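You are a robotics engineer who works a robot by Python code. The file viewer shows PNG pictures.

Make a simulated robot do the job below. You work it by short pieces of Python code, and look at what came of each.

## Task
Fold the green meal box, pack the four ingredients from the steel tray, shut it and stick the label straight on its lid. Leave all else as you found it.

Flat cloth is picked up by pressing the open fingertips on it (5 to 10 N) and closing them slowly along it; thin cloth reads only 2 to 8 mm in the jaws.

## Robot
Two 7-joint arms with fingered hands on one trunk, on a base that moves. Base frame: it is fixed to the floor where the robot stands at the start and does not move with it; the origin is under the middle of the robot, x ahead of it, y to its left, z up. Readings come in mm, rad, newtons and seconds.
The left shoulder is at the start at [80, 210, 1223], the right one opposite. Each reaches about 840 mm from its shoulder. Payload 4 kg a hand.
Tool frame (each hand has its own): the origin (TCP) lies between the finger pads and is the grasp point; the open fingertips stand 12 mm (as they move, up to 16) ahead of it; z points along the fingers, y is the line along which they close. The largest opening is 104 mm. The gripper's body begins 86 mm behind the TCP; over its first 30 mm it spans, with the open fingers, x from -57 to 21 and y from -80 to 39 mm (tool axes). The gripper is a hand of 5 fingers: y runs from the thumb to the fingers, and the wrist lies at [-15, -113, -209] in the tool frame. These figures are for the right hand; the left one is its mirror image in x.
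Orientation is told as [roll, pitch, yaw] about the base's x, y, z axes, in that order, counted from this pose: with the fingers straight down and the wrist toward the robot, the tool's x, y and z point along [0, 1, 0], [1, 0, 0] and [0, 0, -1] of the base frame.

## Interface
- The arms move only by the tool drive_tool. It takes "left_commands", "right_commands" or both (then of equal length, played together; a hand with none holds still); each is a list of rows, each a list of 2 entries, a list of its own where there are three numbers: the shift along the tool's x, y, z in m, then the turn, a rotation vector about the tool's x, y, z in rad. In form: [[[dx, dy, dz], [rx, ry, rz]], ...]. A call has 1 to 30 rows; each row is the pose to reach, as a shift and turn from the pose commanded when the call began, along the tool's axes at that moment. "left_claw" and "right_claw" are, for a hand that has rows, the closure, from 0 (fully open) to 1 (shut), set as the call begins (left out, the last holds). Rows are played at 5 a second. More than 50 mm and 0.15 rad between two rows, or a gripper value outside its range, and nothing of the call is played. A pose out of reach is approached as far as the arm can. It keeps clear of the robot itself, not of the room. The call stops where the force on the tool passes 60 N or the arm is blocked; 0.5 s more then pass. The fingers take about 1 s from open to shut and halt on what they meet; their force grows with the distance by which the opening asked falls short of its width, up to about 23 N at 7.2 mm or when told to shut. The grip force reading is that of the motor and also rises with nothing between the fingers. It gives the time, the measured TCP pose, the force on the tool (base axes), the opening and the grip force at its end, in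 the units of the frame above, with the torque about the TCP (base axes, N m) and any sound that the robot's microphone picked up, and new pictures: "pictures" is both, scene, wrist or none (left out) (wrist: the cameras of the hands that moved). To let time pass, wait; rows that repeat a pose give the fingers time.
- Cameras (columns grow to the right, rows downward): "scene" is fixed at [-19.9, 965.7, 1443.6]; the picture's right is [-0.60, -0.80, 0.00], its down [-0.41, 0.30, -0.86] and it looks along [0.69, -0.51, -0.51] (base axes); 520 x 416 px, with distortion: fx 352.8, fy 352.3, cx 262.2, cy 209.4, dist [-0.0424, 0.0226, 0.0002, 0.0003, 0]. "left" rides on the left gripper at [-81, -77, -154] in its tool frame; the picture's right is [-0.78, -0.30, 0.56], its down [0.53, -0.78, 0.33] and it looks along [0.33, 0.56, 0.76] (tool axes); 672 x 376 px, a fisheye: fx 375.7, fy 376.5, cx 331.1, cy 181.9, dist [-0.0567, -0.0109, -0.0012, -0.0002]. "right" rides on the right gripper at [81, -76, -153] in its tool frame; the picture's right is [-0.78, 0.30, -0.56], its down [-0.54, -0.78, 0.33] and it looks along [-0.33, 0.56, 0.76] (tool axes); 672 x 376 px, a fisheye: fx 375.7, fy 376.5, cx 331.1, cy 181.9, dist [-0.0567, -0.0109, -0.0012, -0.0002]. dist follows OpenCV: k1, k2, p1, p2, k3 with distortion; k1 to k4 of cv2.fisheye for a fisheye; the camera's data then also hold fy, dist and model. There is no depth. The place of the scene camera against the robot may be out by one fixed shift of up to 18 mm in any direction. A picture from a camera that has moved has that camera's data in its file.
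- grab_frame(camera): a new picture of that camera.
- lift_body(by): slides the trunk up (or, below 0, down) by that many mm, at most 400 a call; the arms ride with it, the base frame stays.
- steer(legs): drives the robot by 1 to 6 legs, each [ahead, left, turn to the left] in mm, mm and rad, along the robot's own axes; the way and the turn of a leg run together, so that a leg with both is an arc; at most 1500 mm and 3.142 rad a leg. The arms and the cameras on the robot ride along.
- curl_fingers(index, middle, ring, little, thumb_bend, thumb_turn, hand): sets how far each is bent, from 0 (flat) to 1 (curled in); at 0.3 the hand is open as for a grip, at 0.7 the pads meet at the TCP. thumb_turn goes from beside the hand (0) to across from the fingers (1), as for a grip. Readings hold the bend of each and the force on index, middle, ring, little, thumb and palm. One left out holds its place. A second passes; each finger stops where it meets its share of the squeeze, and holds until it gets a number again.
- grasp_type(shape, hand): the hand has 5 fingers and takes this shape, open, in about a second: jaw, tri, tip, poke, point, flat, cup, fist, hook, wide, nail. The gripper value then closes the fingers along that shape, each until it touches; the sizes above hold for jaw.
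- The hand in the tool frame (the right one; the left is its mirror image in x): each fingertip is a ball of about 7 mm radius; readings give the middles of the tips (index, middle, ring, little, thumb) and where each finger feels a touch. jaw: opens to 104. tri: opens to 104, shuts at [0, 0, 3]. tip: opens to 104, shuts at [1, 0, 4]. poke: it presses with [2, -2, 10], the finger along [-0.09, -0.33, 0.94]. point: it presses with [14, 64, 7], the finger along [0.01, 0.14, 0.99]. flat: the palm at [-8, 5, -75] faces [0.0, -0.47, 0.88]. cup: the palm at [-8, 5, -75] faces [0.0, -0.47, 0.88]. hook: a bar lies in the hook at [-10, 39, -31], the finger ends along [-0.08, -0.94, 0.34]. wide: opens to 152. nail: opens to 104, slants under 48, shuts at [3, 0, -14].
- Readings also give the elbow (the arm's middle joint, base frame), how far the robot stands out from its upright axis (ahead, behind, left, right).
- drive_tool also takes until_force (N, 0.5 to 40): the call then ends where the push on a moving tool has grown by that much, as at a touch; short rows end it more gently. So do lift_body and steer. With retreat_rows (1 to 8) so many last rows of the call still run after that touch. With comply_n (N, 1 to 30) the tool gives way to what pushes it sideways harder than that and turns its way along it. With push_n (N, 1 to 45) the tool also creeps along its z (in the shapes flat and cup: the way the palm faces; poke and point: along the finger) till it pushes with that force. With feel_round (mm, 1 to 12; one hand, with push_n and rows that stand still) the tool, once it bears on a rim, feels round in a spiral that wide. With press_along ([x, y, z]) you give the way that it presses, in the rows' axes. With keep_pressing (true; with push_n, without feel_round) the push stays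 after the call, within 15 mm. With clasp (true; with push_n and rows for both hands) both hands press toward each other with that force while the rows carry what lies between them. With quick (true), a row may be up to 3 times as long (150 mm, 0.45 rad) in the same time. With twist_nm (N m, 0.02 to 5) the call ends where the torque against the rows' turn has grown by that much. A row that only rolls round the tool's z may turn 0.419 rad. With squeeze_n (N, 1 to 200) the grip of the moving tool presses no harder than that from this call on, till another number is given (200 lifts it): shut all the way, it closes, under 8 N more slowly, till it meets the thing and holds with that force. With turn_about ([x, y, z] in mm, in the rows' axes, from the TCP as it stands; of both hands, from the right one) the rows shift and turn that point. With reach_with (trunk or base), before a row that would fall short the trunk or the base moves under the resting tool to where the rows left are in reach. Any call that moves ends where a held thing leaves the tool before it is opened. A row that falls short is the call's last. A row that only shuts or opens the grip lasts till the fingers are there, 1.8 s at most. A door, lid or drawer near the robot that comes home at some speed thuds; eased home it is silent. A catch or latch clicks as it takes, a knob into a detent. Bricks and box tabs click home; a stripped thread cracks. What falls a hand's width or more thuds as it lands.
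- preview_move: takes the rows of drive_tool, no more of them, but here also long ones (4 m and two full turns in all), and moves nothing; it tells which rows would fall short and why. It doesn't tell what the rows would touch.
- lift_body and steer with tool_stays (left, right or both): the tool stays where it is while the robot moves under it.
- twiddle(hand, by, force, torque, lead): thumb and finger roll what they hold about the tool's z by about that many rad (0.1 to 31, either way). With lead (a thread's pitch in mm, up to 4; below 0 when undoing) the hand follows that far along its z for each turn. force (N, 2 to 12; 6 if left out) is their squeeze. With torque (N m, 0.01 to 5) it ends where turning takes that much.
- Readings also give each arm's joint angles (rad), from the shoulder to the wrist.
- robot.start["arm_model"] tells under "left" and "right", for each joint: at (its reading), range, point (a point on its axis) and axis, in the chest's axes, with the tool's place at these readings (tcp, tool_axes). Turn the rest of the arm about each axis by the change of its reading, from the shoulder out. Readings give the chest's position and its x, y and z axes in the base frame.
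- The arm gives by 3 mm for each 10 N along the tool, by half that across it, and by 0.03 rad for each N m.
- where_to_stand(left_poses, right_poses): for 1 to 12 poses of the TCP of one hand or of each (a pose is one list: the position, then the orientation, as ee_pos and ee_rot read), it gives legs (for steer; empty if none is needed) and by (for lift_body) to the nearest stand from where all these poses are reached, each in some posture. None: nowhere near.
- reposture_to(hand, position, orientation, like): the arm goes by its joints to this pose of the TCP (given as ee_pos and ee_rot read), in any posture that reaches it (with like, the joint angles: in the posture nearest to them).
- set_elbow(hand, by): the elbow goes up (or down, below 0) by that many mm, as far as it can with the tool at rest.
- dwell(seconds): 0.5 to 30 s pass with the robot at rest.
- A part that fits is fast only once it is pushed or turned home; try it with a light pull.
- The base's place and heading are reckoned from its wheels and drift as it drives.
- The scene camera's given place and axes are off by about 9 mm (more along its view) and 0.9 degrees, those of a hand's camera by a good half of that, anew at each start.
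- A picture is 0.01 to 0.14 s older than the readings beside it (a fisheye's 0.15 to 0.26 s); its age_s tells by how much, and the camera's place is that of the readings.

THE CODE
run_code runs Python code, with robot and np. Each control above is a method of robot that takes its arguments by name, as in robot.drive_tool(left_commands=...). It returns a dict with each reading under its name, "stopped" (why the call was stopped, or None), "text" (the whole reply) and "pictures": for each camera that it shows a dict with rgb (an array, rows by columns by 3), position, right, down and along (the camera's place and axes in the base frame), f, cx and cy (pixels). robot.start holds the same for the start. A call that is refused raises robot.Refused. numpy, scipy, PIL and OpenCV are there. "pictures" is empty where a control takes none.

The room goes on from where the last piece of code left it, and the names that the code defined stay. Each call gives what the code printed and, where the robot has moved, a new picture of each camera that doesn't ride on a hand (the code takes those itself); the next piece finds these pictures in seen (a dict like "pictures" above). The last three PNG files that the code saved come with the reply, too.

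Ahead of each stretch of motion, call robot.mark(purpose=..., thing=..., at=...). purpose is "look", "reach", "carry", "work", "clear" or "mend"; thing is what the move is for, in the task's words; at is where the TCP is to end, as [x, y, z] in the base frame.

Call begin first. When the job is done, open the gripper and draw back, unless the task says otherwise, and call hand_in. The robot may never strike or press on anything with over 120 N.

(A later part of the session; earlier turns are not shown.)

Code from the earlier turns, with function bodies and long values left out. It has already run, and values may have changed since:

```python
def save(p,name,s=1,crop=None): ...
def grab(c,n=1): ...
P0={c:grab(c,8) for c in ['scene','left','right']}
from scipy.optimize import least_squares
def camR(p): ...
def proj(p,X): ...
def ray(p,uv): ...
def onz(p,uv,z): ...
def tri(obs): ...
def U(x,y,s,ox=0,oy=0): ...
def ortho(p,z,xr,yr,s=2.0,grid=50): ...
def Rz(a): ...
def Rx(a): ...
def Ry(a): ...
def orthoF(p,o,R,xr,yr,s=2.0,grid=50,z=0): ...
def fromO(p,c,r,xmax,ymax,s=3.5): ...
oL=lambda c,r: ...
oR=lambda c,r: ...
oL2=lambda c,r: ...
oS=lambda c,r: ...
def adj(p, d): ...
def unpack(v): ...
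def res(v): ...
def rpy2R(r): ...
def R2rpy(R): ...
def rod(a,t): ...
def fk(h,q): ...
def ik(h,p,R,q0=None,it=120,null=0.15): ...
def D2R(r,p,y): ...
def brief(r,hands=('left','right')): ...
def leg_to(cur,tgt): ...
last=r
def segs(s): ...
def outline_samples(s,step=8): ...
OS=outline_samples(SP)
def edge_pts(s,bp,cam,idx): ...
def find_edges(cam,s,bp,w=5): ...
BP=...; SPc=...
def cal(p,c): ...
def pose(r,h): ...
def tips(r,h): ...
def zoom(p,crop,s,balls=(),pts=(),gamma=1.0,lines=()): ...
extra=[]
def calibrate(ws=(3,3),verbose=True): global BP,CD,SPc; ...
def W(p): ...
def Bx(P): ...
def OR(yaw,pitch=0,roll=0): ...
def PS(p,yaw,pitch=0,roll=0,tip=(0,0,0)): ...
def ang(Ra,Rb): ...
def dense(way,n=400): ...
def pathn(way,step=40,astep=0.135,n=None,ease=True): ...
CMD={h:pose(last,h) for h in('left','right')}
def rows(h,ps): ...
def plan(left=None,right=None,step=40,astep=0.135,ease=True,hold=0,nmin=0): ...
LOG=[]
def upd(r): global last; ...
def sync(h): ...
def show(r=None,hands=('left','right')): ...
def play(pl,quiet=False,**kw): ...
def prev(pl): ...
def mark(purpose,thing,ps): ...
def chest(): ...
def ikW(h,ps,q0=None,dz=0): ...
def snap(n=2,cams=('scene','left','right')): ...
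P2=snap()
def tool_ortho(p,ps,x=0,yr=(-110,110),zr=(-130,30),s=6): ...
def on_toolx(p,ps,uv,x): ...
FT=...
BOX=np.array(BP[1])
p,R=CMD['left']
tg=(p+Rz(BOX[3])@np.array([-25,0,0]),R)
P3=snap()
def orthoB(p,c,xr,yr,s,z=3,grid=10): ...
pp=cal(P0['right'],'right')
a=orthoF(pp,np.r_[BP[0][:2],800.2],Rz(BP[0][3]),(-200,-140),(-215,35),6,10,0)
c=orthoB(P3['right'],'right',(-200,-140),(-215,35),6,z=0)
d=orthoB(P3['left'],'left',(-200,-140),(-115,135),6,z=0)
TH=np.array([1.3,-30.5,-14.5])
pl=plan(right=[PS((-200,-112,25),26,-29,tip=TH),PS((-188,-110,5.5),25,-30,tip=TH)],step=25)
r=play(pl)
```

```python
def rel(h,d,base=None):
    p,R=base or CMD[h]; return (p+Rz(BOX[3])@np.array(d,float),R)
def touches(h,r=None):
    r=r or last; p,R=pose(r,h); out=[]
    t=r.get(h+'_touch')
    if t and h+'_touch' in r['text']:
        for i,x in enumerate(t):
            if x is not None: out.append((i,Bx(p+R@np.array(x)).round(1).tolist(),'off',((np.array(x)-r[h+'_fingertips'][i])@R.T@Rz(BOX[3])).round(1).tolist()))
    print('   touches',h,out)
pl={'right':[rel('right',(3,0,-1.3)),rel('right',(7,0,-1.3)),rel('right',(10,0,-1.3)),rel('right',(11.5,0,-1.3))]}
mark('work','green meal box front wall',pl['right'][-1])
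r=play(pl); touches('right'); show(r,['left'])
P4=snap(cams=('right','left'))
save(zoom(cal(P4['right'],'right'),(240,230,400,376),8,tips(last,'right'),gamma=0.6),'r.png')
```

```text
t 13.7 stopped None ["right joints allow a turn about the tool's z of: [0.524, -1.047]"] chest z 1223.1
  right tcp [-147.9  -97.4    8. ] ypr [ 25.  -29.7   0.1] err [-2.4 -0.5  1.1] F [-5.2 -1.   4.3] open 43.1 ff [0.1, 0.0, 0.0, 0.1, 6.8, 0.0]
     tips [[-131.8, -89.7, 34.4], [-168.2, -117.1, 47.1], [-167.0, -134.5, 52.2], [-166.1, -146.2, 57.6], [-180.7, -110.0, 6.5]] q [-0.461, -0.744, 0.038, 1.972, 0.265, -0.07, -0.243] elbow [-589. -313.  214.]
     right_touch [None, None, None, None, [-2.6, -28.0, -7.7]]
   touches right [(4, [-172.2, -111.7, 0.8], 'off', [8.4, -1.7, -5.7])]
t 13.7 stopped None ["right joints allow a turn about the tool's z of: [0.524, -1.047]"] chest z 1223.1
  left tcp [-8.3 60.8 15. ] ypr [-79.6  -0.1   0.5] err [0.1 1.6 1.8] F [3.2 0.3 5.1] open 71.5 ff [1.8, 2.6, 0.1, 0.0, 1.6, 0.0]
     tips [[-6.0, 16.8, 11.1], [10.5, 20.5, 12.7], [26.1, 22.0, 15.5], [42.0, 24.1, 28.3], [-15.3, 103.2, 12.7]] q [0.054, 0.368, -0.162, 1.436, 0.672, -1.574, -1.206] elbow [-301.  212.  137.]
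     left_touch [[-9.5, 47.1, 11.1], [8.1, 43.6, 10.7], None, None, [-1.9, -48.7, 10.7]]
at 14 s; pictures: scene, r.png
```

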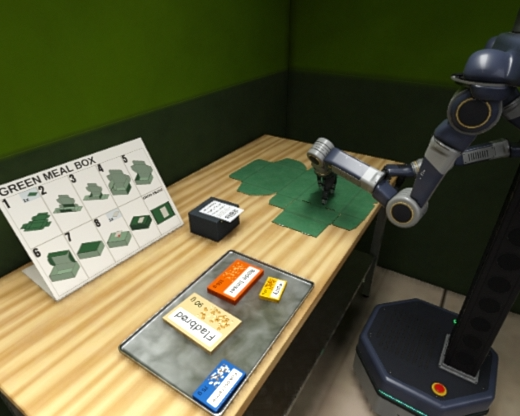

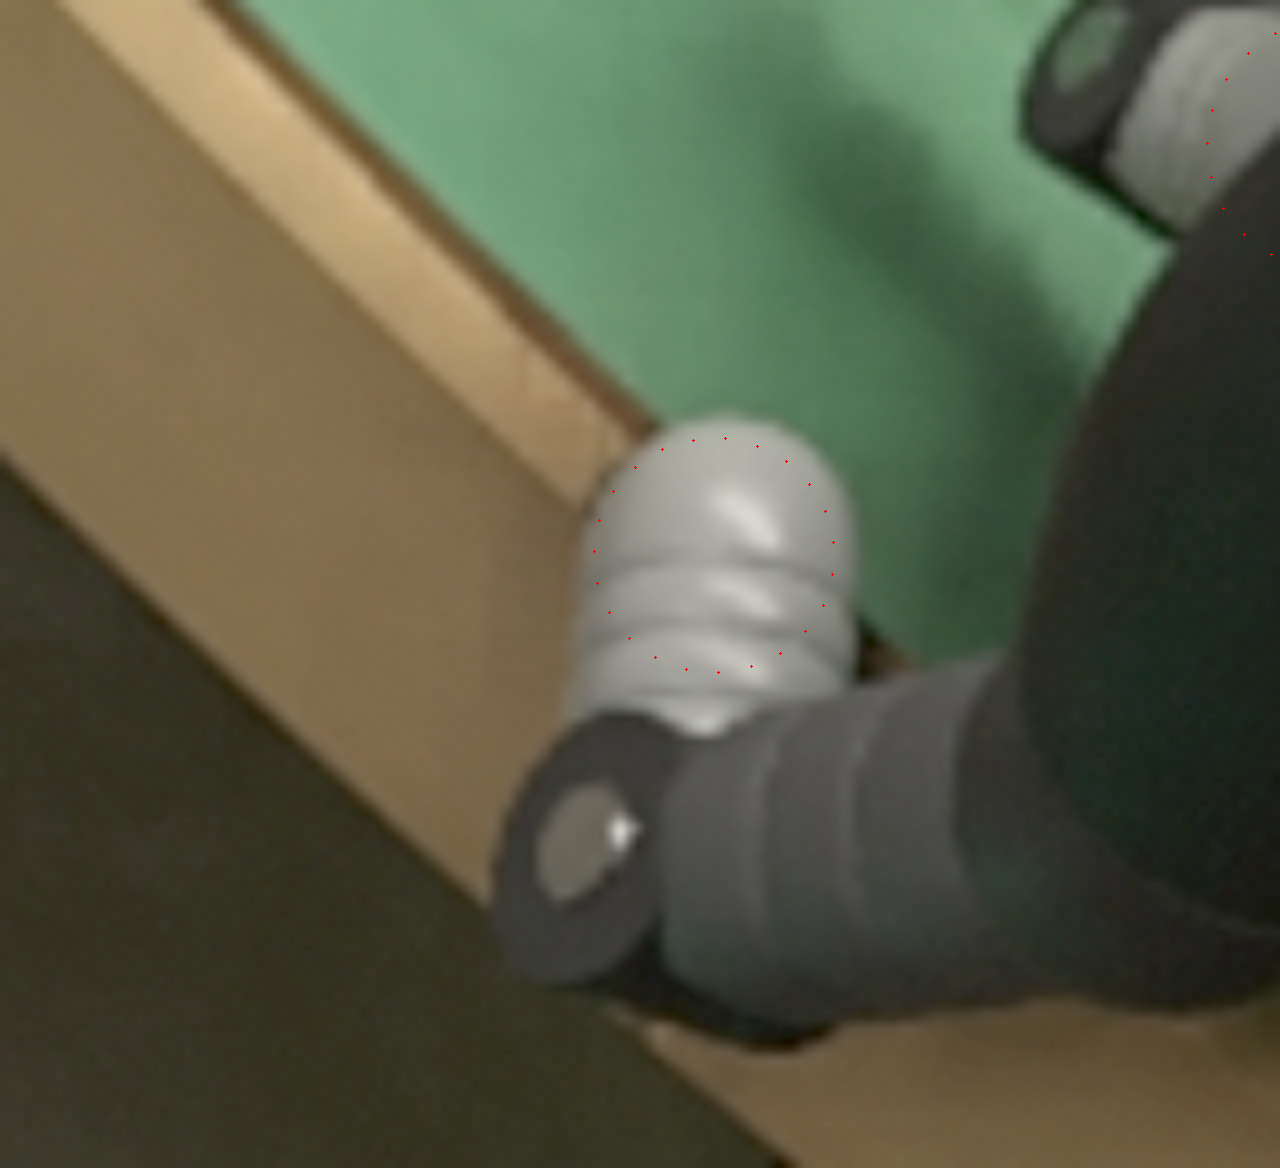

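```python
pl={'right':[rel('right',(0.5,0,1.0)),rel('right',(2,0,1.6))]}
r=play(pl); touches('right'); show(r,['left']); touches('left'); print(r['chest position'],r['chest axes'])
```

```text
t 14.5 stopped None ["right joints allow a turn about the tool's z of: [0.524, -1.047]"] chest z 1223.0
  right tcp [-147.3  -97.5    8. ] ypr [ 25.  -29.6   0.1] err [-3.9 -0.5 -0.5] F [-6.3 -1.2  2.2] open 44.2 ff [0.0, 0.0, 0.0, 0.1, 7.0, 0.0]
     tips [[-131.3, -89.8, 34.3], [-167.6, -117.1, 47.1], [-166.4, -134.5, 52.3], [-165.5, -146.3, 57.7], [-180.2, -110.1, 6.6]] q [-0.459, -0.738, 0.038, 1.976, 0.264, -0.079, -0.243] elbow [-585. -314.  214.]
     right_touch [None, None, None, None, [-1.9, -28.6, -6.7]]
   touches right [(4, [-172.1, -111.1, -0.3], 'off', [8.1, -1.1, -6.9])]
t 14.5 stopped None ["right joints allow a turn about the tool's z of: [0.524, -1.047]"] chest z 1223.0
  left tcp [-9.2 60.  13.7] ypr [-79.7  -0.1   0.5] err [-0.8  0.9  0.5] F [2.5 0.  4.4] open 71.6 ff [0.9, 1.5, 0.1, 0.0, 1.7, 0.1]
     tips [[-6.9, 16.0, 9.8], [9.5, 19.8, 11.4], [25.2, 21.2, 14.2], [41.1, 23.3, 27.0], [-17.0, 103.0, 10.0]] q [0.056, 0.367, -0.162, 1.44, 0.674, -1.576, -1.206] elbow [-302.  208.  136.]
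     left_touch [[-8.8, 46.8, 11.0], [7.0, 43.3, 11.2], None, None, [-2.2, -50.2, 11.0]]
   touches left [(0, [-9.4, 12.4, 2.7], 'off', [-2.4, -3.6, -7.1]), (1, [5.5, 18.7, 2.6], 'off', [-4.0, -1.0, -8.8]), (4, [-20.3, 109.0, 2.6], 'off', [-3.3, 6.0, -7.3])]
[291.8, -121.1, 1223.0] [[0.9499, 0.3126, 0.0001], [-0.3126, 0.9499, 0.0005], [0.0, -0.0005, 1.0]]
at 14 s; pictures: scene
```

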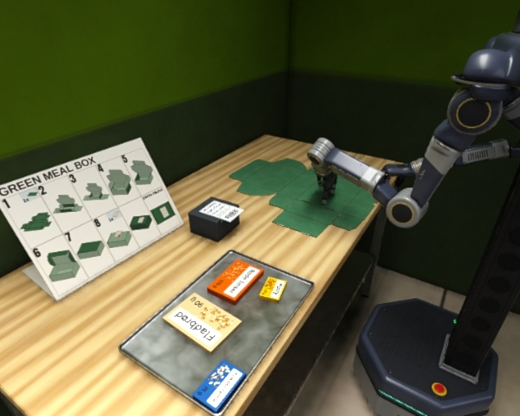

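```python
pl={'right':[rel('right',(-0.7,0,1.2)),rel('right',(-1,0,2.4))]}
r=play(pl); touches('right'); show(r,['left']); touches('left')
```

```text
t 15.3 stopped None ["right joints allow a turn about the tool's z of: [0.524, -1.047]"] chest z 1222.9
  right tcp [-145.3  -96.3   11.1] ypr [ 25.  -29.8   0.1] err [-0.8  0.7  0.2] F [-1.5 -0.5 -1. ] open 43.4 ff [0.0, 0.0, 0.0, 0.0, 2.5, 0.0]
     tips [[-129.3, -88.6, 37.5], [-165.7, -116.0, 50.1], [-164.5, -133.4, 55.2], [-163.6, -145.1, 60.7], [-175.9, -108.9, 9.3]] q [-0.461, -0.74, 0.04, 1.981, 0.264, -0.079, -0.243] elbow [-589. -315.  214.]
     right_touch [None, None, None, None, [-2.8, -24.7, -6.9]]
   touches right [(4, [-166.6, -109.3, 4.8], 'off', [9.3, -0.5, -4.5])]
t 15.3 stopped None ["right joints allow a turn about the tool's z of: [0.524, -1.047]"] chest z 1222.9
  left tcp [-8.9 59.7 13.7] ypr [-79.5  -0.1   0.6] err [-0.4  0.6  0.5] F [ 2.  -0.3  6.4] open 71.6 ff [2.2, 2.8, 0.0, 0.0, 1.6, 0.1]
     tips [[-6.5, 15.7, 9.8], [9.9, 19.5, 11.5], [25.6, 20.9, 14.3], [41.5, 23.1, 27.1], [-16.8, 102.7, 9.9]] q [0.054, 0.367, -0.162, 1.44, 0.674, -1.576, -1.206] elbow [-302.  208.  136.]
     left_touch [[-8.9, 46.3, 10.9], [7.4, 43.4, 10.6], None, None, [-3.2, -49.3, 10.6]]
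   touches left [(0, [-9.1, 12.6, 2.8], 'off', [-2.6, -3.1, -7.0]), (1, [6.4, 18.4, 3.3], 'off', [-3.6, -1.1, -8.2]), (4, [-20.9, 107.6, 3.0], 'off', [-4.1, 4.9, -6.9])]
at 15 s; pictures: scene
```

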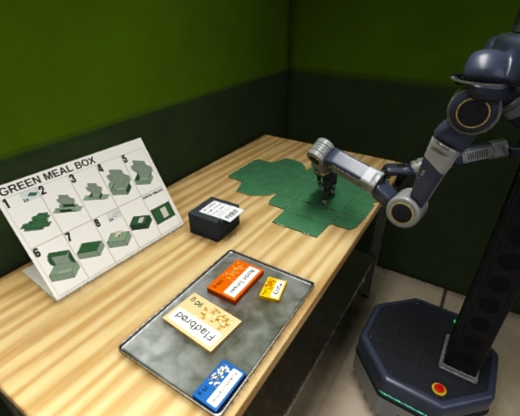

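```python
P4=snap(cams=('right','left'))
save(zoom(cal(P4['right'],'right'),(120,130,400,376),5,gamma=0.6),'r.png')
save(zoom(cal(P4['left'],'left'),(472,0,672,200),5,gamma=0.6,lines=[W([[-169.4,y,3] for y in range(-120,121,20)])]),'l.png')
```

```text
at 15 s; pictures: r.png, l.png
```

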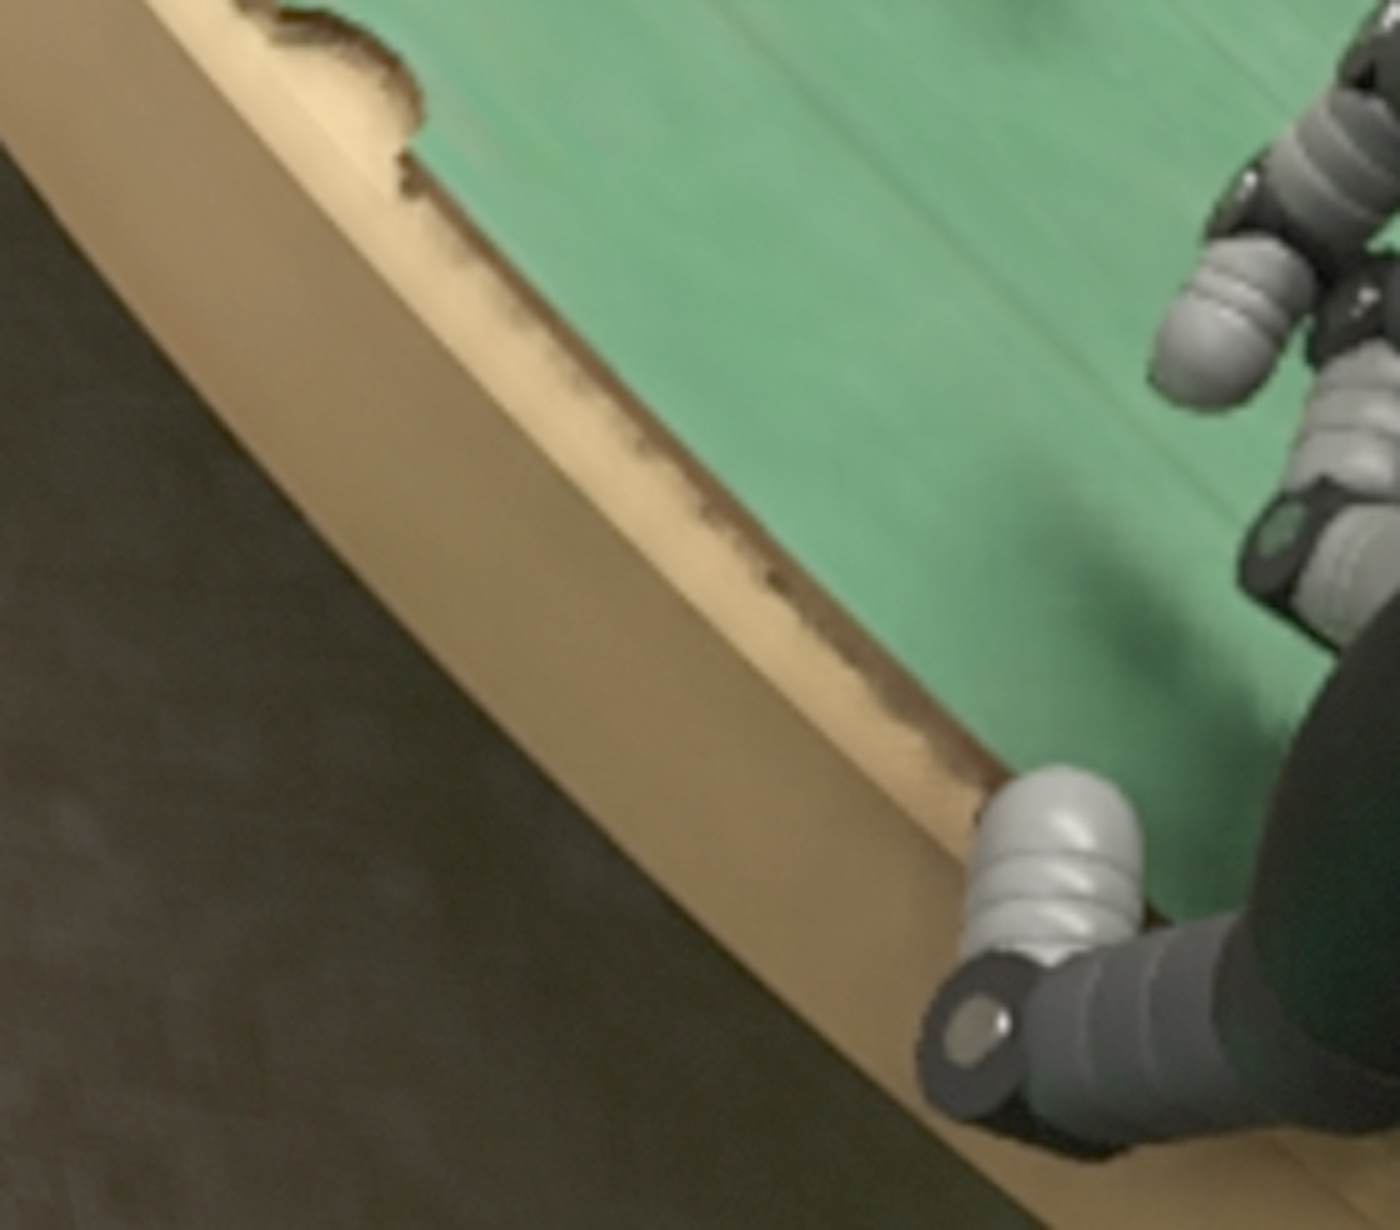

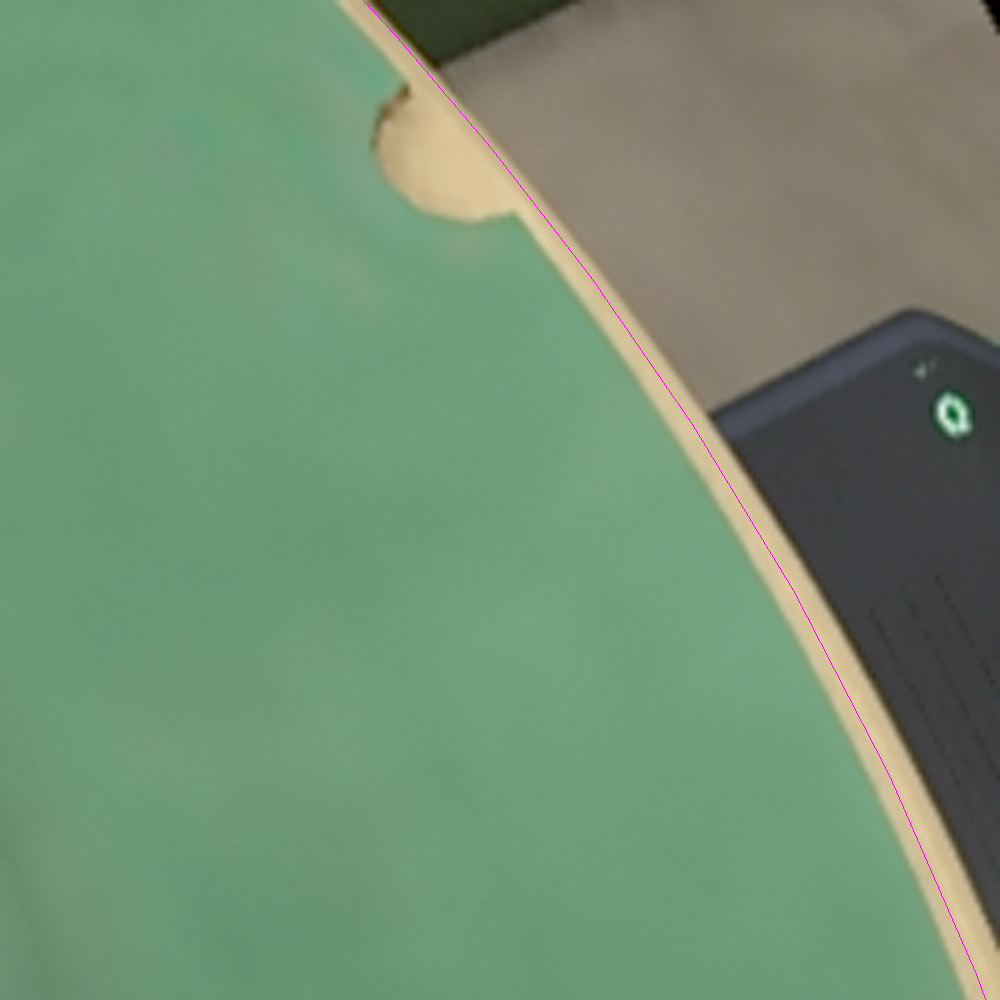

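```python
base_=CMD['right']; th0=np.radians(2.5)
def arcF(t,pre): 
    t=np.radians(t); return rel('right',(82.4*np.cos(th0)-(82.4-pre)*np.cos(t),0,(82.4-pre)*np.sin(t)-82.4*np.sin(th0)),base_)
pl={'right':[arcF(4,0.7),arcF(8,1.2),arcF(14,1.3),arcF(21,1.4),arcF(29,1.5),arcF(37,1.6),arcF(45,1.8)]}
mark('work','green meal box front wall',pl['right'][-1])
r=play(pl); touches('right'); show(r,['left'])
P4=snap(); save(P4['left'],'l.png',2); save(P4['right'],'r.png',2)
```

```text
t 17.0 stopped None ["right joints allow a turn about the tool's z of: [0.349, -0.873]"] chest z 1223.0
  right tcp [-118.6  -96.    66.8] ypr [ 25.1 -29.8   0. ] err [0.5 1.  2.5] F [-0.3 -0.1  0.3] open 43.2 ff [0.0, 0.0, 0.0, 0.0, 0.0, 0.1]
     tips [[-102.6, -88.3, 93.2], [-139.1, -115.6, 105.8], [-137.8, -133.0, 111.0], [-137.0, -144.8, 116.4], [-148.7, -108.9, 65.6]] q [-0.454, -0.674, 0.098, 2.147, 0.271, -0.316, -0.227] elbow [-575. -305.  200.]
   touches right []
t 17.0 stopped None ["right joints allow a turn about the tool's z of: [0.349, -0.873]"] chest z 1223.0
  left tcp [-8.8 59.6 13.6] ypr [-79.5  -0.1   0.6] err [-0.4  0.4  0.4] F [ 1.5 -0.1  7.8] open 71.6 ff [2.3, 2.8, 0.0, 0.0, 2.0, 0.0]
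     tips [[-6.5, 15.6, 9.7], [10.0, 19.3, 11.4], [25.7, 20.8, 14.2], [41.5, 23.0, 27.0], [-16.7, 102.6, 9.8]] q [0.054, 0.367, -0.162, 1.442, 0.674, -1.576, -1.204] elbow [-302.  208.  136.]
     left_touch [[-10.3, 46.3, 11.2], [7.2, 42.5, 11.2], None, None, [-2.9, -49.4, 11.1]]
at 17 s; pictures: scene, l.png, r.png
```

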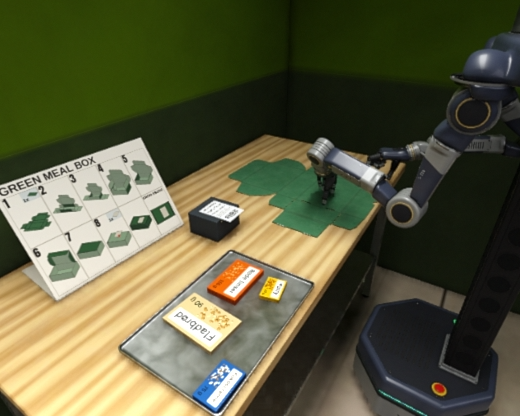

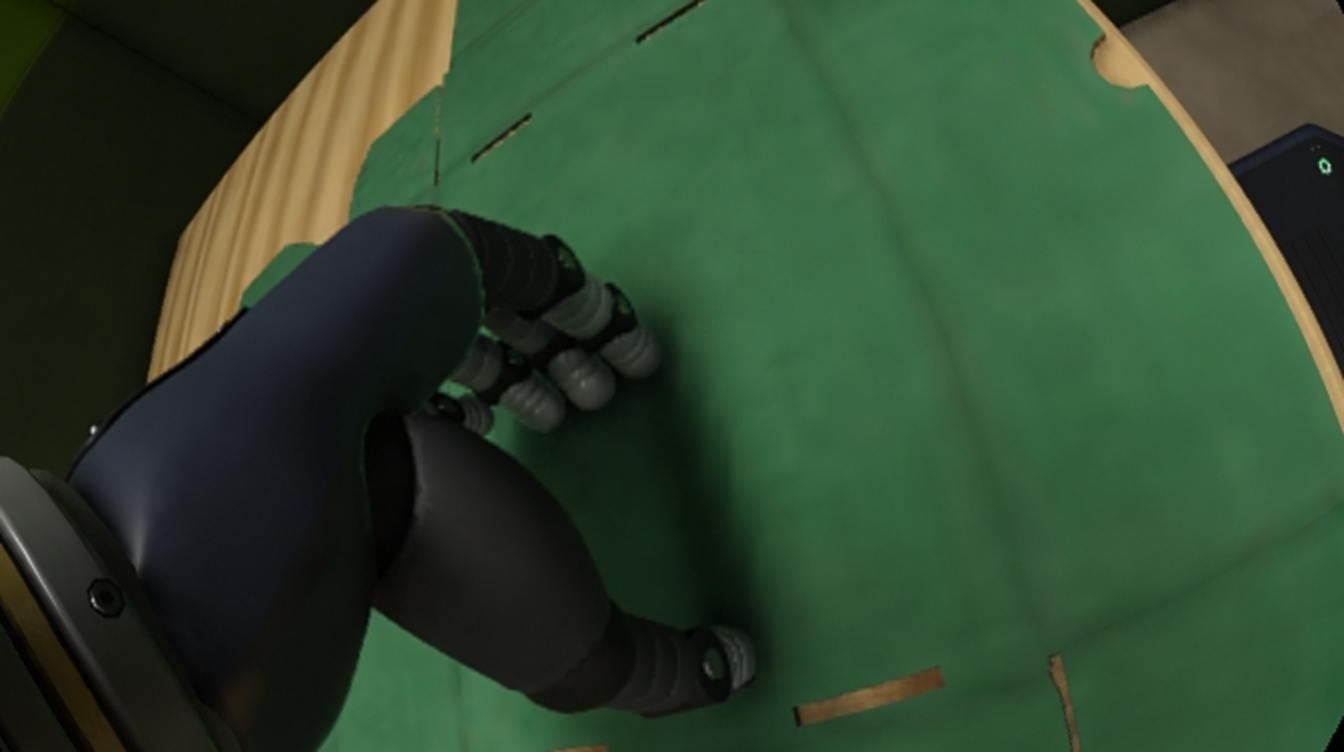

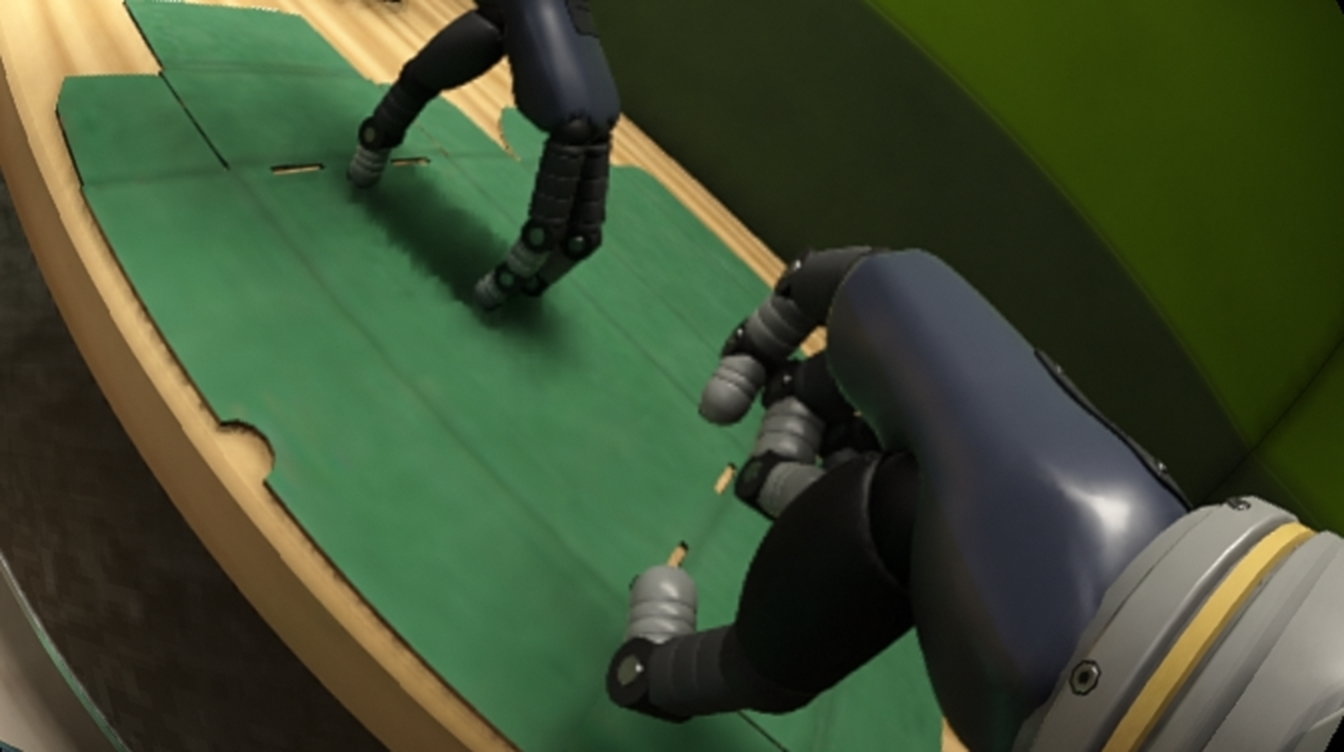

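```python
T_=3.0
# panels: name -> (parent, hinge point, hinge axis (positive folds inward), outline in flat coordinates)
def mk_panels():
    Pn={}
    Pn['base']=(None,None,None,[(-87,-128),(87,-128),(87,128),(-87,128)])
    Pn['front']=('base',(-87,0),(0,1,0),[(-87,125),(-169.4,125),(-169.4,10.5),(-162,7.5),(-159,0),(-162,-7.5),(-169.4,-10.5),(-169.4,-125),(-87,-125)])
    Pn['back']=('base',(87,0),(0,-1,0),[(87,-125),(170,-125),(170,125),(87,125)])
    Pn['lid']=('back',(170,0),(0,-1,0),[(170,-117.5),(340,-117.5),(340,117.5),(170,117.5)])
    Pn['tuck']=('lid',(340,0),(0,-1,0),[(340,-111.6),(397,-111.6),(411,-106),(417,-92),(417,92),(411,106),(397,111.6),(340,111.6)])
    for n,s in(('L',1),('R',-1)):
        m=lambda L_:[(x,s*y) for x,y in L_]
        Pn['ef'+n]=('front',(0,s*125),(s,0,0),m([(-90.3,125),(-90.3,206.5),(-151.6,206.5),(-163.1,182.7),(-167.5,125)]))
        Pn['eb'+n]=('back',(0,s*125),(s,0,0),m([(90.3,125),(90.3,206.5),(151.6,206.5),(163.1,182.7),(167.5,125)]))
        Pn['side'+n]=('base',(0,s*128),(s,0,0),m([(-87.5,128),(87.5,128),(87.5,211.5),(-87.5,211.5)]))
        Pn['top'+n]=('side'+n,(0,s*211.5),(s,0,0),m([(-84,211.5),(84,211.5),(84,218.5),(-84,218.5)]))
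        Pn['in'+n]=('top'+n,(0,s*218.5),(s,0,0),m([(-84,218.5),(84,218.5),(81,298),(-81,298)]))
        Pn['dust'+n]=('lid',(0,s*116),(s,0,0),m([(172,117.5),(178,138),(192,157),(216,177),(245,190.2),(307,190.2),(332,117.5)]))
    return Pn
PN=mk_panels(); ANG={k:0. for k in PN if k!='base'}
def frames(A):
    Fr={'base':(np.eye(3),np.zeros(3))}
    for k,(pa,hp,ax,ol) in PN.items():
        if pa is None: continue
        Rj=rod(np.array(ax,float),np.radians(A[k])); c=np.array([hp[0],hp[1],T_/2]); Rp,tp=Fr[pa]
        Fr[k]=(Rp@Rj,Rp@(c-Rj@c)+tp)
    return Fr
def pp(k,xy,A=None,z=T_/2):
    R,t=frames(A or ANG)[k]; xy=np.array(xy,float); return np.concatenate([xy,np.full(xy.shape[:-1]+(1,),z)],-1)@R.T+t
def outline(k,A=None,z=T_,bx=None):
    ol=np.array(PN[k][3]+[PN[k][3][0]],float); pts=np.concatenate([np.linspace(a,b_,max(2,int(np.linalg.norm(b_-a)/12)+1)) for a,b_ in zip(ol,ol[1:])])
    bx=BOX if bx is None else bx
    return bx[:3]+pp(k,pts,A,z)@Rz(bx[3]).T
SLOTS=[[(sx*27.2,sy*118.7),(sx*64.3,sy*118.7),(sx*64.3,sy*124),(sx*27.2,sy*124),(sx*27.2,sy*118.7)] for sx in(1,-1) for sy in(1,-1)]
def overlay(p,c,A=None,s=2,crop=None,only=None,gamma=0.75):
    p=cal(p,c); crop=crop or (0,0,p['rgb'].shape[1],p['rgb'].shape[0])
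    ls=[outline(k,A) for k in (only or PN)]+[W(pp('base',sl,z=T_)) for sl in SLOTS]
    return zoom(p,crop,s,gamma=gamma,lines=ls)
def fit_flat(Ps,w=6,use=None):
    bp=np.r_[BOX[:2],803.2,BOX[3]]
    for ww in (w,3,2.5):
        E={c:[e for e in find_edges(cal(p,c),SPc,bp,ww) if use is None or OS[e[0]][0]%16 in use] for c,p in Ps.items()}
        def rs(v):
            bb=np.array([v[0],v[1],803.2,v[2]]); r=[]
            for c,e in E.items():
                if not e: continue
                uv,_=edge_pts(SPc,bb,cal(Ps[c],c),[x[0] for x in e]); r+=list(((uv-np.array([x[1] for x in e]))*np.array([x[2] for x in e])).sum(1)/0.6)
            return np.array(r)
        s_=least_squares(rs,bp[[0,1,3]],x_scale=[1,1,0.005],loss='soft_l1'); bp[[0,1,3]]=s_.x
    print({c:len(e) for c,e in E.items()},'rms',np.sqrt(np.mean(s_.fun**2)).round(2),'shift',Bx(bp[:3]),'turn',np.degrees(bp[3]-BOX[3]).round(2))
    return bp
for cs in (['scene'],['right'],['left'],['scene','left','right']): bp=fit_flat({c:P4[c] for c in cs},use=range(4,16))
BOX[[0,1,3]]=bp[[0,1,3]]
save(overlay(P4['right'],'right',s=3,crop=(0,0,480,376)),'r.png'); save(overlay(P4['left'],'left',s=3,crop=(172,0,672,376)),'l.png')
```

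```text
{'scene': 91} rms 0.25 shift [5.2  0.95 3.  ] turn 0.8
{'right': 50} rms 0.45 shift [0.8 0.2 3. ] turn 0.63
{'left': 25} rms 0.37 shift [ 1.54 -0.41  3.  ] turn 0.65
{'scene': 90, 'left': 25, 'right': 48} rms 0.71 shift [2.   0.37 3.  ] turn 0.62
at 17 s; pictures: r.png, l.png
```

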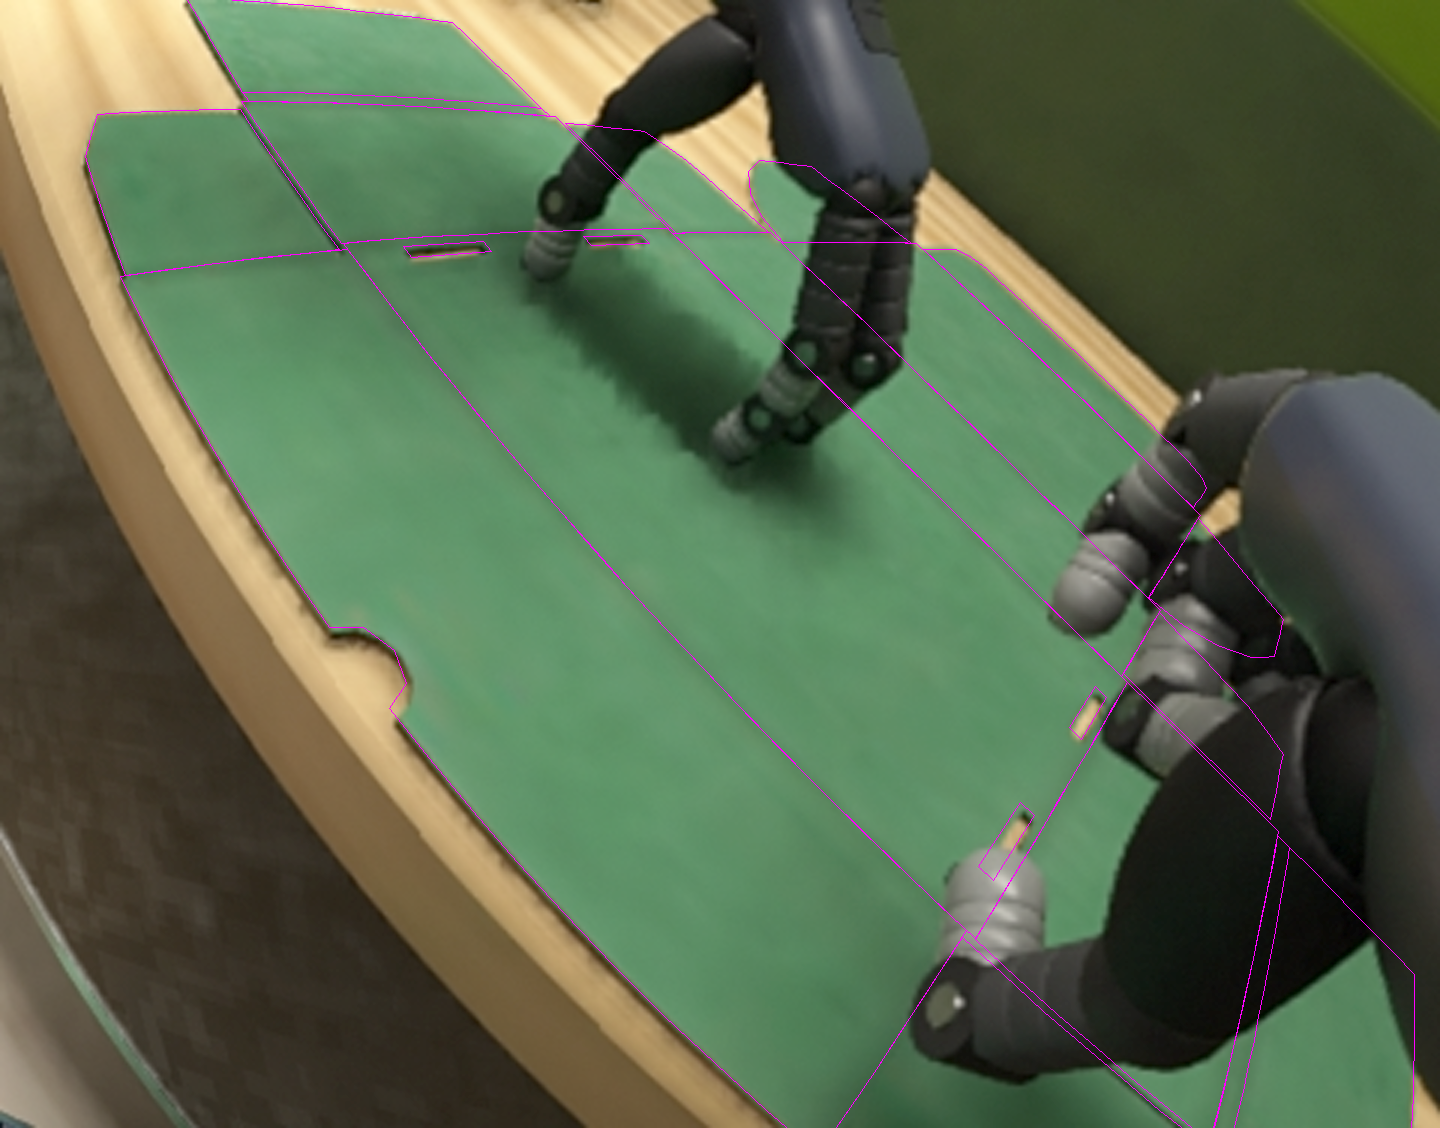

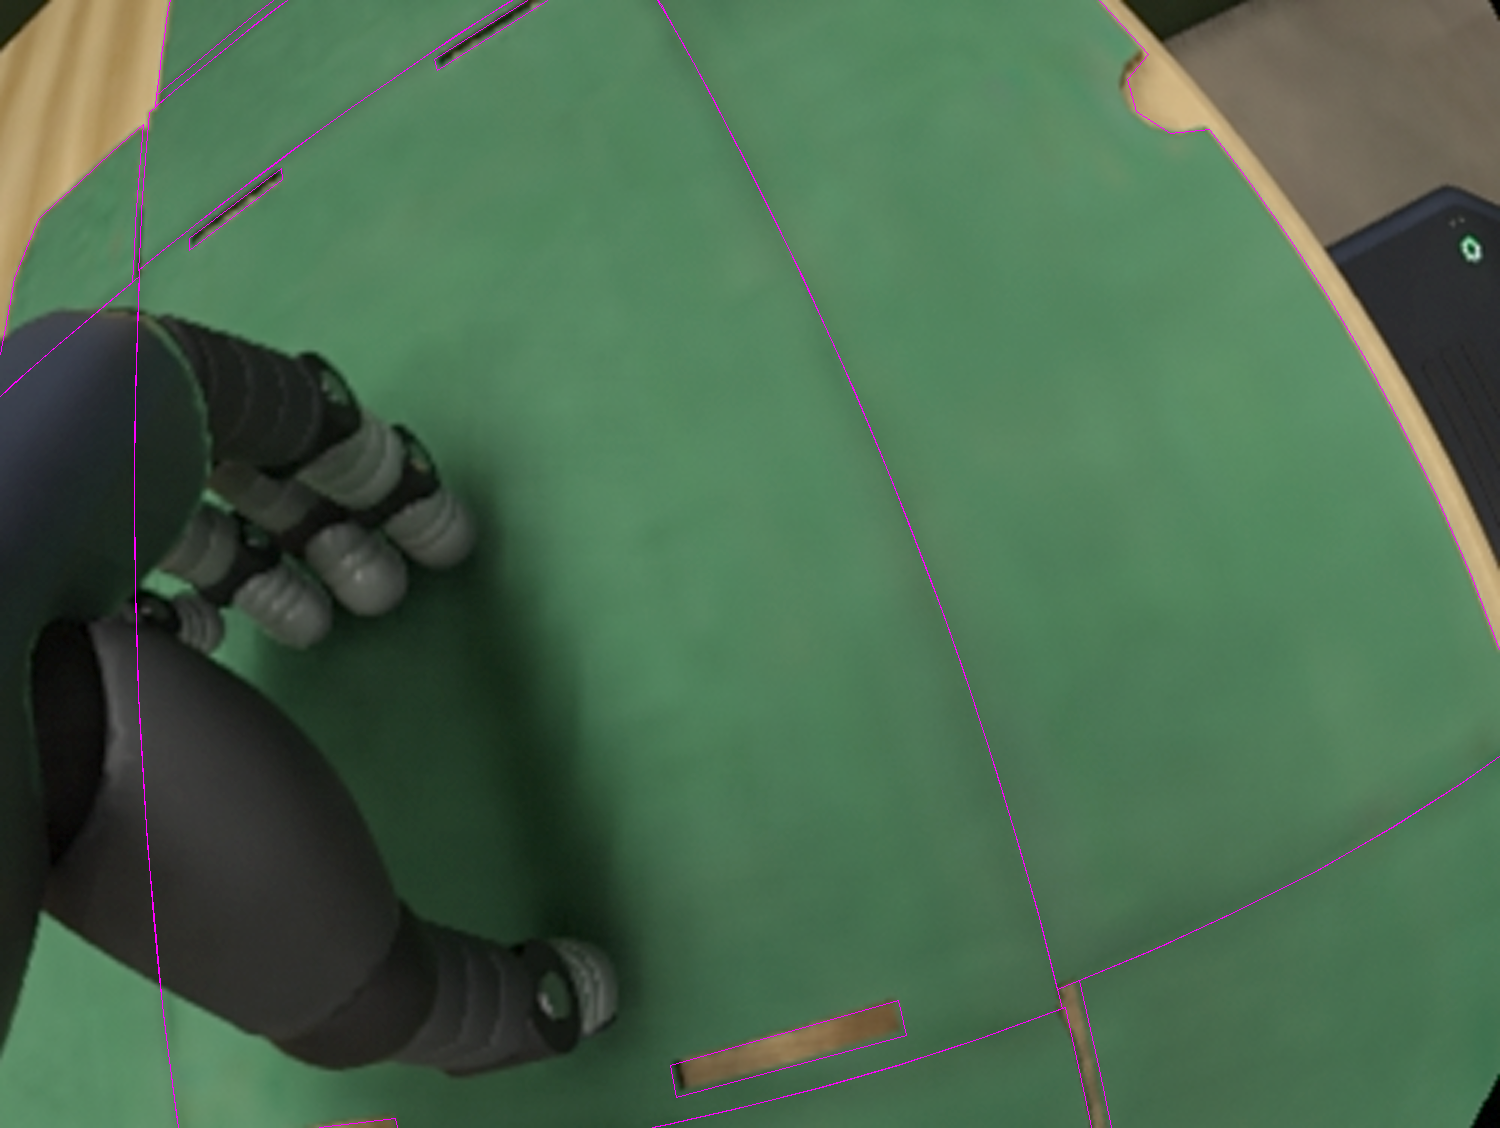

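```python
bp=fit_flat({c:P4[c] for c in('left','right')},use=range(4,16)); BOX[[0,1,3]]=bp[[0,1,3]]
sync('left'); 
mark('mend','green meal box',CMD['left'])
r=play({'left':[CMD['left']]*4},push_n=16,keep_pressing=True); touches('left')
pl=plan(right=[PS((-172,-55,35),38,-16,tip=TH),PS((-179,-30,12.5),45,-9,tip=TH)],step=25)
prev(pl)
mark('mend','green meal box front wall',pl['right'][-1])
r=play(pl); show(r,['left'])
P5=snap(cams=('right',))
save(overlay(P5['right'],'right',s=3,crop=(0,0,480,376)),'r.png')
```

```text
{'left': 25, 'right': 48} rms 0.44 shift [-0.84 -0.74  3.  ] turn 0.1
t 18.0 stopped None ["left joints allow a turn about the tool's z of: [2.269, -4.363]"] chest z 1222.4
  left tcp [-7.9 60.8 15.1] ypr [-80.5  -0.2   0.6] err [0. 0. 0.] F [ 0.9  0.1 16.9] open 71.0 ff [6.4, 3.2, 0.1, 0.1, 7.2, 0.0]
     tips [[-6.3, 16.8, 11.3], [9.6, 21.1, 12.3], [25.9, 21.5, 15.8], [41.8, 23.4, 28.7], [-15.1, 103.9, 11.2]] q [0.054, 0.367, -0.162, 1.436, 0.674, -1.573, -1.208] elbow [-302.  212.  136.]
     left_mean force [0.37, 0.58, 14.1]
     left_touch [[-10.2, 46.2, 11.0], [6.4, 41.6, 11.1], None, None, [-2.0, -50.5, 11.0]]
   touches left [(0, [-10.2, 13.5, 4.2], 'off', [-3.9, -3.2, -7.1]), (1, [5.4, 20.8, 4.2], 'off', [-4.2, -0.2, -8.0]), (4, [-18.1, 110.3, 3.9], 'off', [-3.0, 6.4, -7.3])]
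6 rows: every row is in reach
t 19.7 stopped None ["right joints allow a turn about the tool's z of: [1.745, -1.745]"] chest z 1222.3
  right tcp [-154.    -8.2    5.3] ypr [45.1 -9.1  0. ] err [ 1.1 -0.2  2.4] F [-0.3 -0.4  0.7] open 43.2 ff [0.0, 0.0, 0.0, 0.1, 0.0, 0.0]
     tips [[-135.9, 10.3, 23.7], [-155.6, -22.7, 51.3], [-146.9, -37.1, 58.3], [-140.5, -46.2, 64.9], [-176.7, -29.5, 15.7]] q [-0.59, -0.346, 0.014, 2.007, 0.215, -0.88, -0.293] elbow [-500. -281.  148.]
t 19.7 stopped None ["right joints allow a turn about the tool's z of: [1.745, -1.745]"] chest z 1222.3
  left tcp [-7.9 60.8 15.1] ypr [-80.5  -0.2   0.6] err [0. 0. 0.] F [ 1.1  0.9 16.4] open 71.0 ff [6.2, 3.3, 0.0, 0.0, 7.0, 0.0]
     tips [[-6.3, 16.8, 11.3], [9.8, 20.3, 12.1], [25.9, 21.5, 15.8], [41.8, 23.4, 28.7], [-15.1, 103.9, 11.2]] q [0.054, 0.367, -0.162, 1.438, 0.674, -1.573, -1.208] elbow [-302.  212.  136.]
     left_touch [[-10.7, 46.4, 10.4], [7.2, 41.4, 10.7], None, None, [-2.6, -49.7, 11.0]]
at 20 s; pictures: scene, r.png
```

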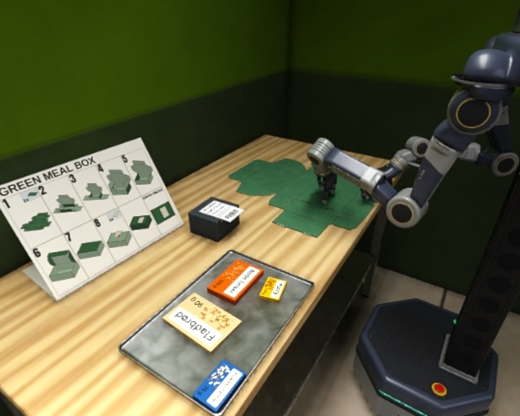

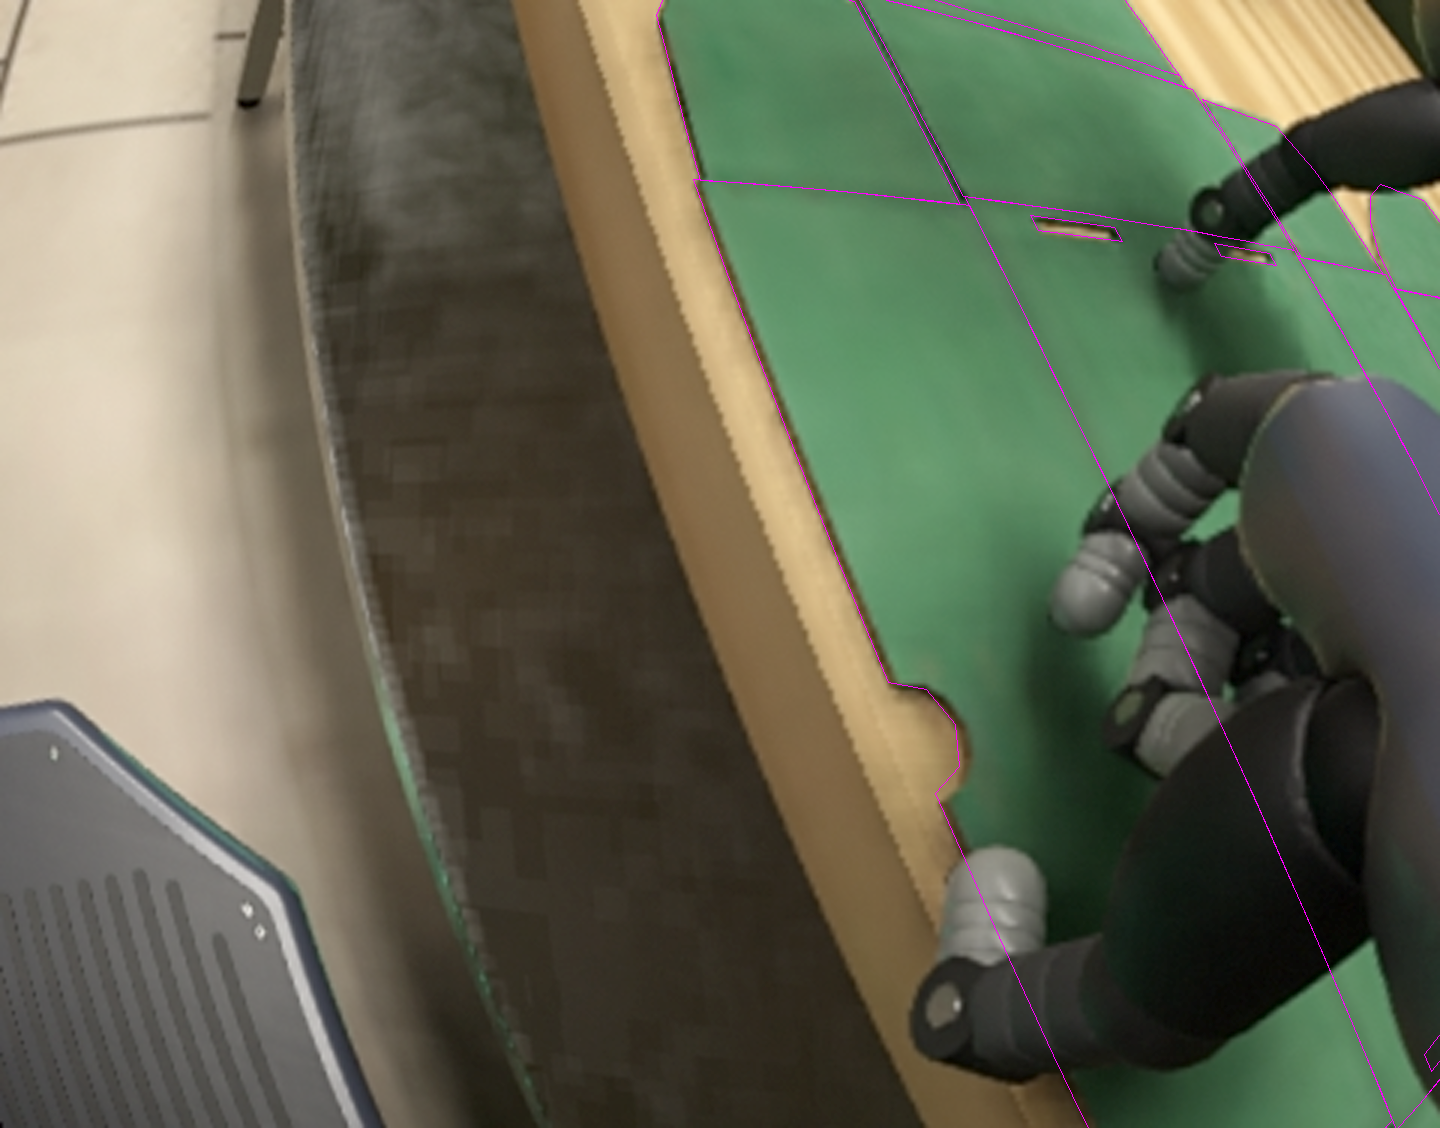

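```python
pl={'right':[rel('right',(-2.8,0,-3)),rel('right',(-2.8,0,-6)),rel('right',(-2.8,0,-8))]}
mark('reach','green meal box front wall',pl['right'][-1])
r=play(pl); touches('right'); touches('left')
```

```text
t 20.6 stopped None ["right joints allow a turn about the tool's z of: [1.745, -1.745]"] chest z 1222.4
  right tcp [-157.3   -6.7   -3.7] ypr [45.1 -9.   0. ] err [0.7 1.4 1.4] F [-0.  -0.6  2.4] open 43.2 ff [0.1, 0.0, 0.0, 0.1, 2.1, 0.1]
     tips [[-139.1, 11.9, 14.7], [-158.8, -21.0, 42.3], [-150.1, -35.4, 49.4], [-143.7, -44.6, 55.9], [-179.9, -27.9, 6.8]] q [-0.59, -0.361, 0.009, 1.99, 0.211, -0.846, -0.293] elbow [-499. -278.  148.]
     right_touch [None, None, None, None, [-2.8, -29.1, -7.1]]
   touches right [(4, [-176.4, -29.8, -1.2], 'off', [3.5, -1.9, -8.0])]
   touches left [(0, [-10.1, 13.9, 3.6], 'off', [-3.8, -2.9, -7.7]), (1, [6.3, 20.1, 4.4], 'off', [-3.5, -0.2, -7.6]), (4, [-19.1, 109.7, 3.1], 'off', [-4.0, 5.8, -8.2])]
at 21 s; pictures: scene
```

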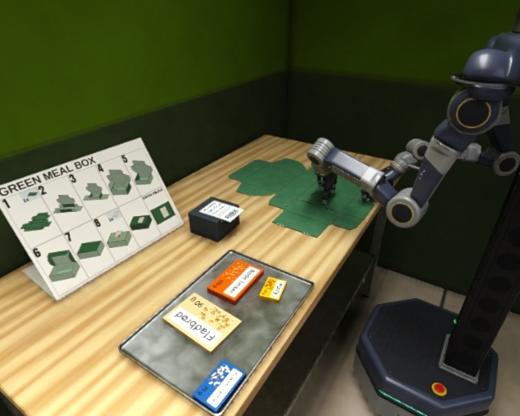

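```python
pl={'right':[rel('right',(3,0,0)),rel('right',(6,0,0)),rel('right',(8.5,0,0.3))]}
mark('work','green meal box front wall',pl['right'][-1])
r=play(pl); touches('right'); show(r,['left'])
P5=snap(cams=('right','left'))
save(overlay(P5['right'],'right',s=7,crop=(250,200,410,376)),'r.png')
fit_flat({'left':P5['left']},use=range(4,16))
```

```text
t 21.7 stopped None ["right joints allow a turn about the tool's z of: [1.745, -1.745]"] chest z 1222.4
  right tcp [-150.3   -7.6   -2.6] ypr [44.8 -8.9  0.1] err [-0.9  0.4  2.2] F [-2.5  0.3  3.2] open 43.9 ff [0.0, 0.1, 0.1, 0.0, 4.8, 0.0]
     tips [[-132.0, 10.8, 15.8], [-151.8, -22.0, 43.4], [-143.2, -36.4, 50.4], [-136.8, -45.6, 57.0], [-174.6, -27.9, 7.4]] q [-0.588, -0.333, 0.019, 1.976, 0.222, -0.864, -0.302] elbow [-496. -279.  144.]
     right_touch [None, None, None, None, [-1.7, -30.5, -8.3]]
   touches right [(4, [-171.4, -31.0, 0.9], 'off', [3.2, -3.0, -6.6])]
t 21.7 stopped None ["right joints allow a turn about the tool's z of: [1.745, -1.745]"] chest z 1222.4
  left tcp [-8.  60.9 15.1] ypr [-80.5  -0.2   0.6] err [-0.1  0.1  0. ] F [ 1.1 -0.7 16.6] open 71.0 ff [5.7, 3.0, 0.1, 0.0, 7.4, 0.0]
     tips [[-6.4, 16.9, 11.3], [9.8, 20.4, 12.1], [25.9, 21.6, 15.8], [41.7, 23.5, 28.7], [-15.2, 104.0, 11.2]] q [0.054, 0.367, -0.162, 1.436, 0.674, -1.573, -1.208] elbow [-301.  213.  138.]
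     left_touch [[-10.1, 46.5, 10.8], [6.8, 43.2, 10.6], None, None, [-2.4, -49.9, 11.0]]
{'left': 25} rms 0.47 shift [ 0.19 -0.03  3.  ] turn -0.16
at 22 s; pictures: scene, r.png
```

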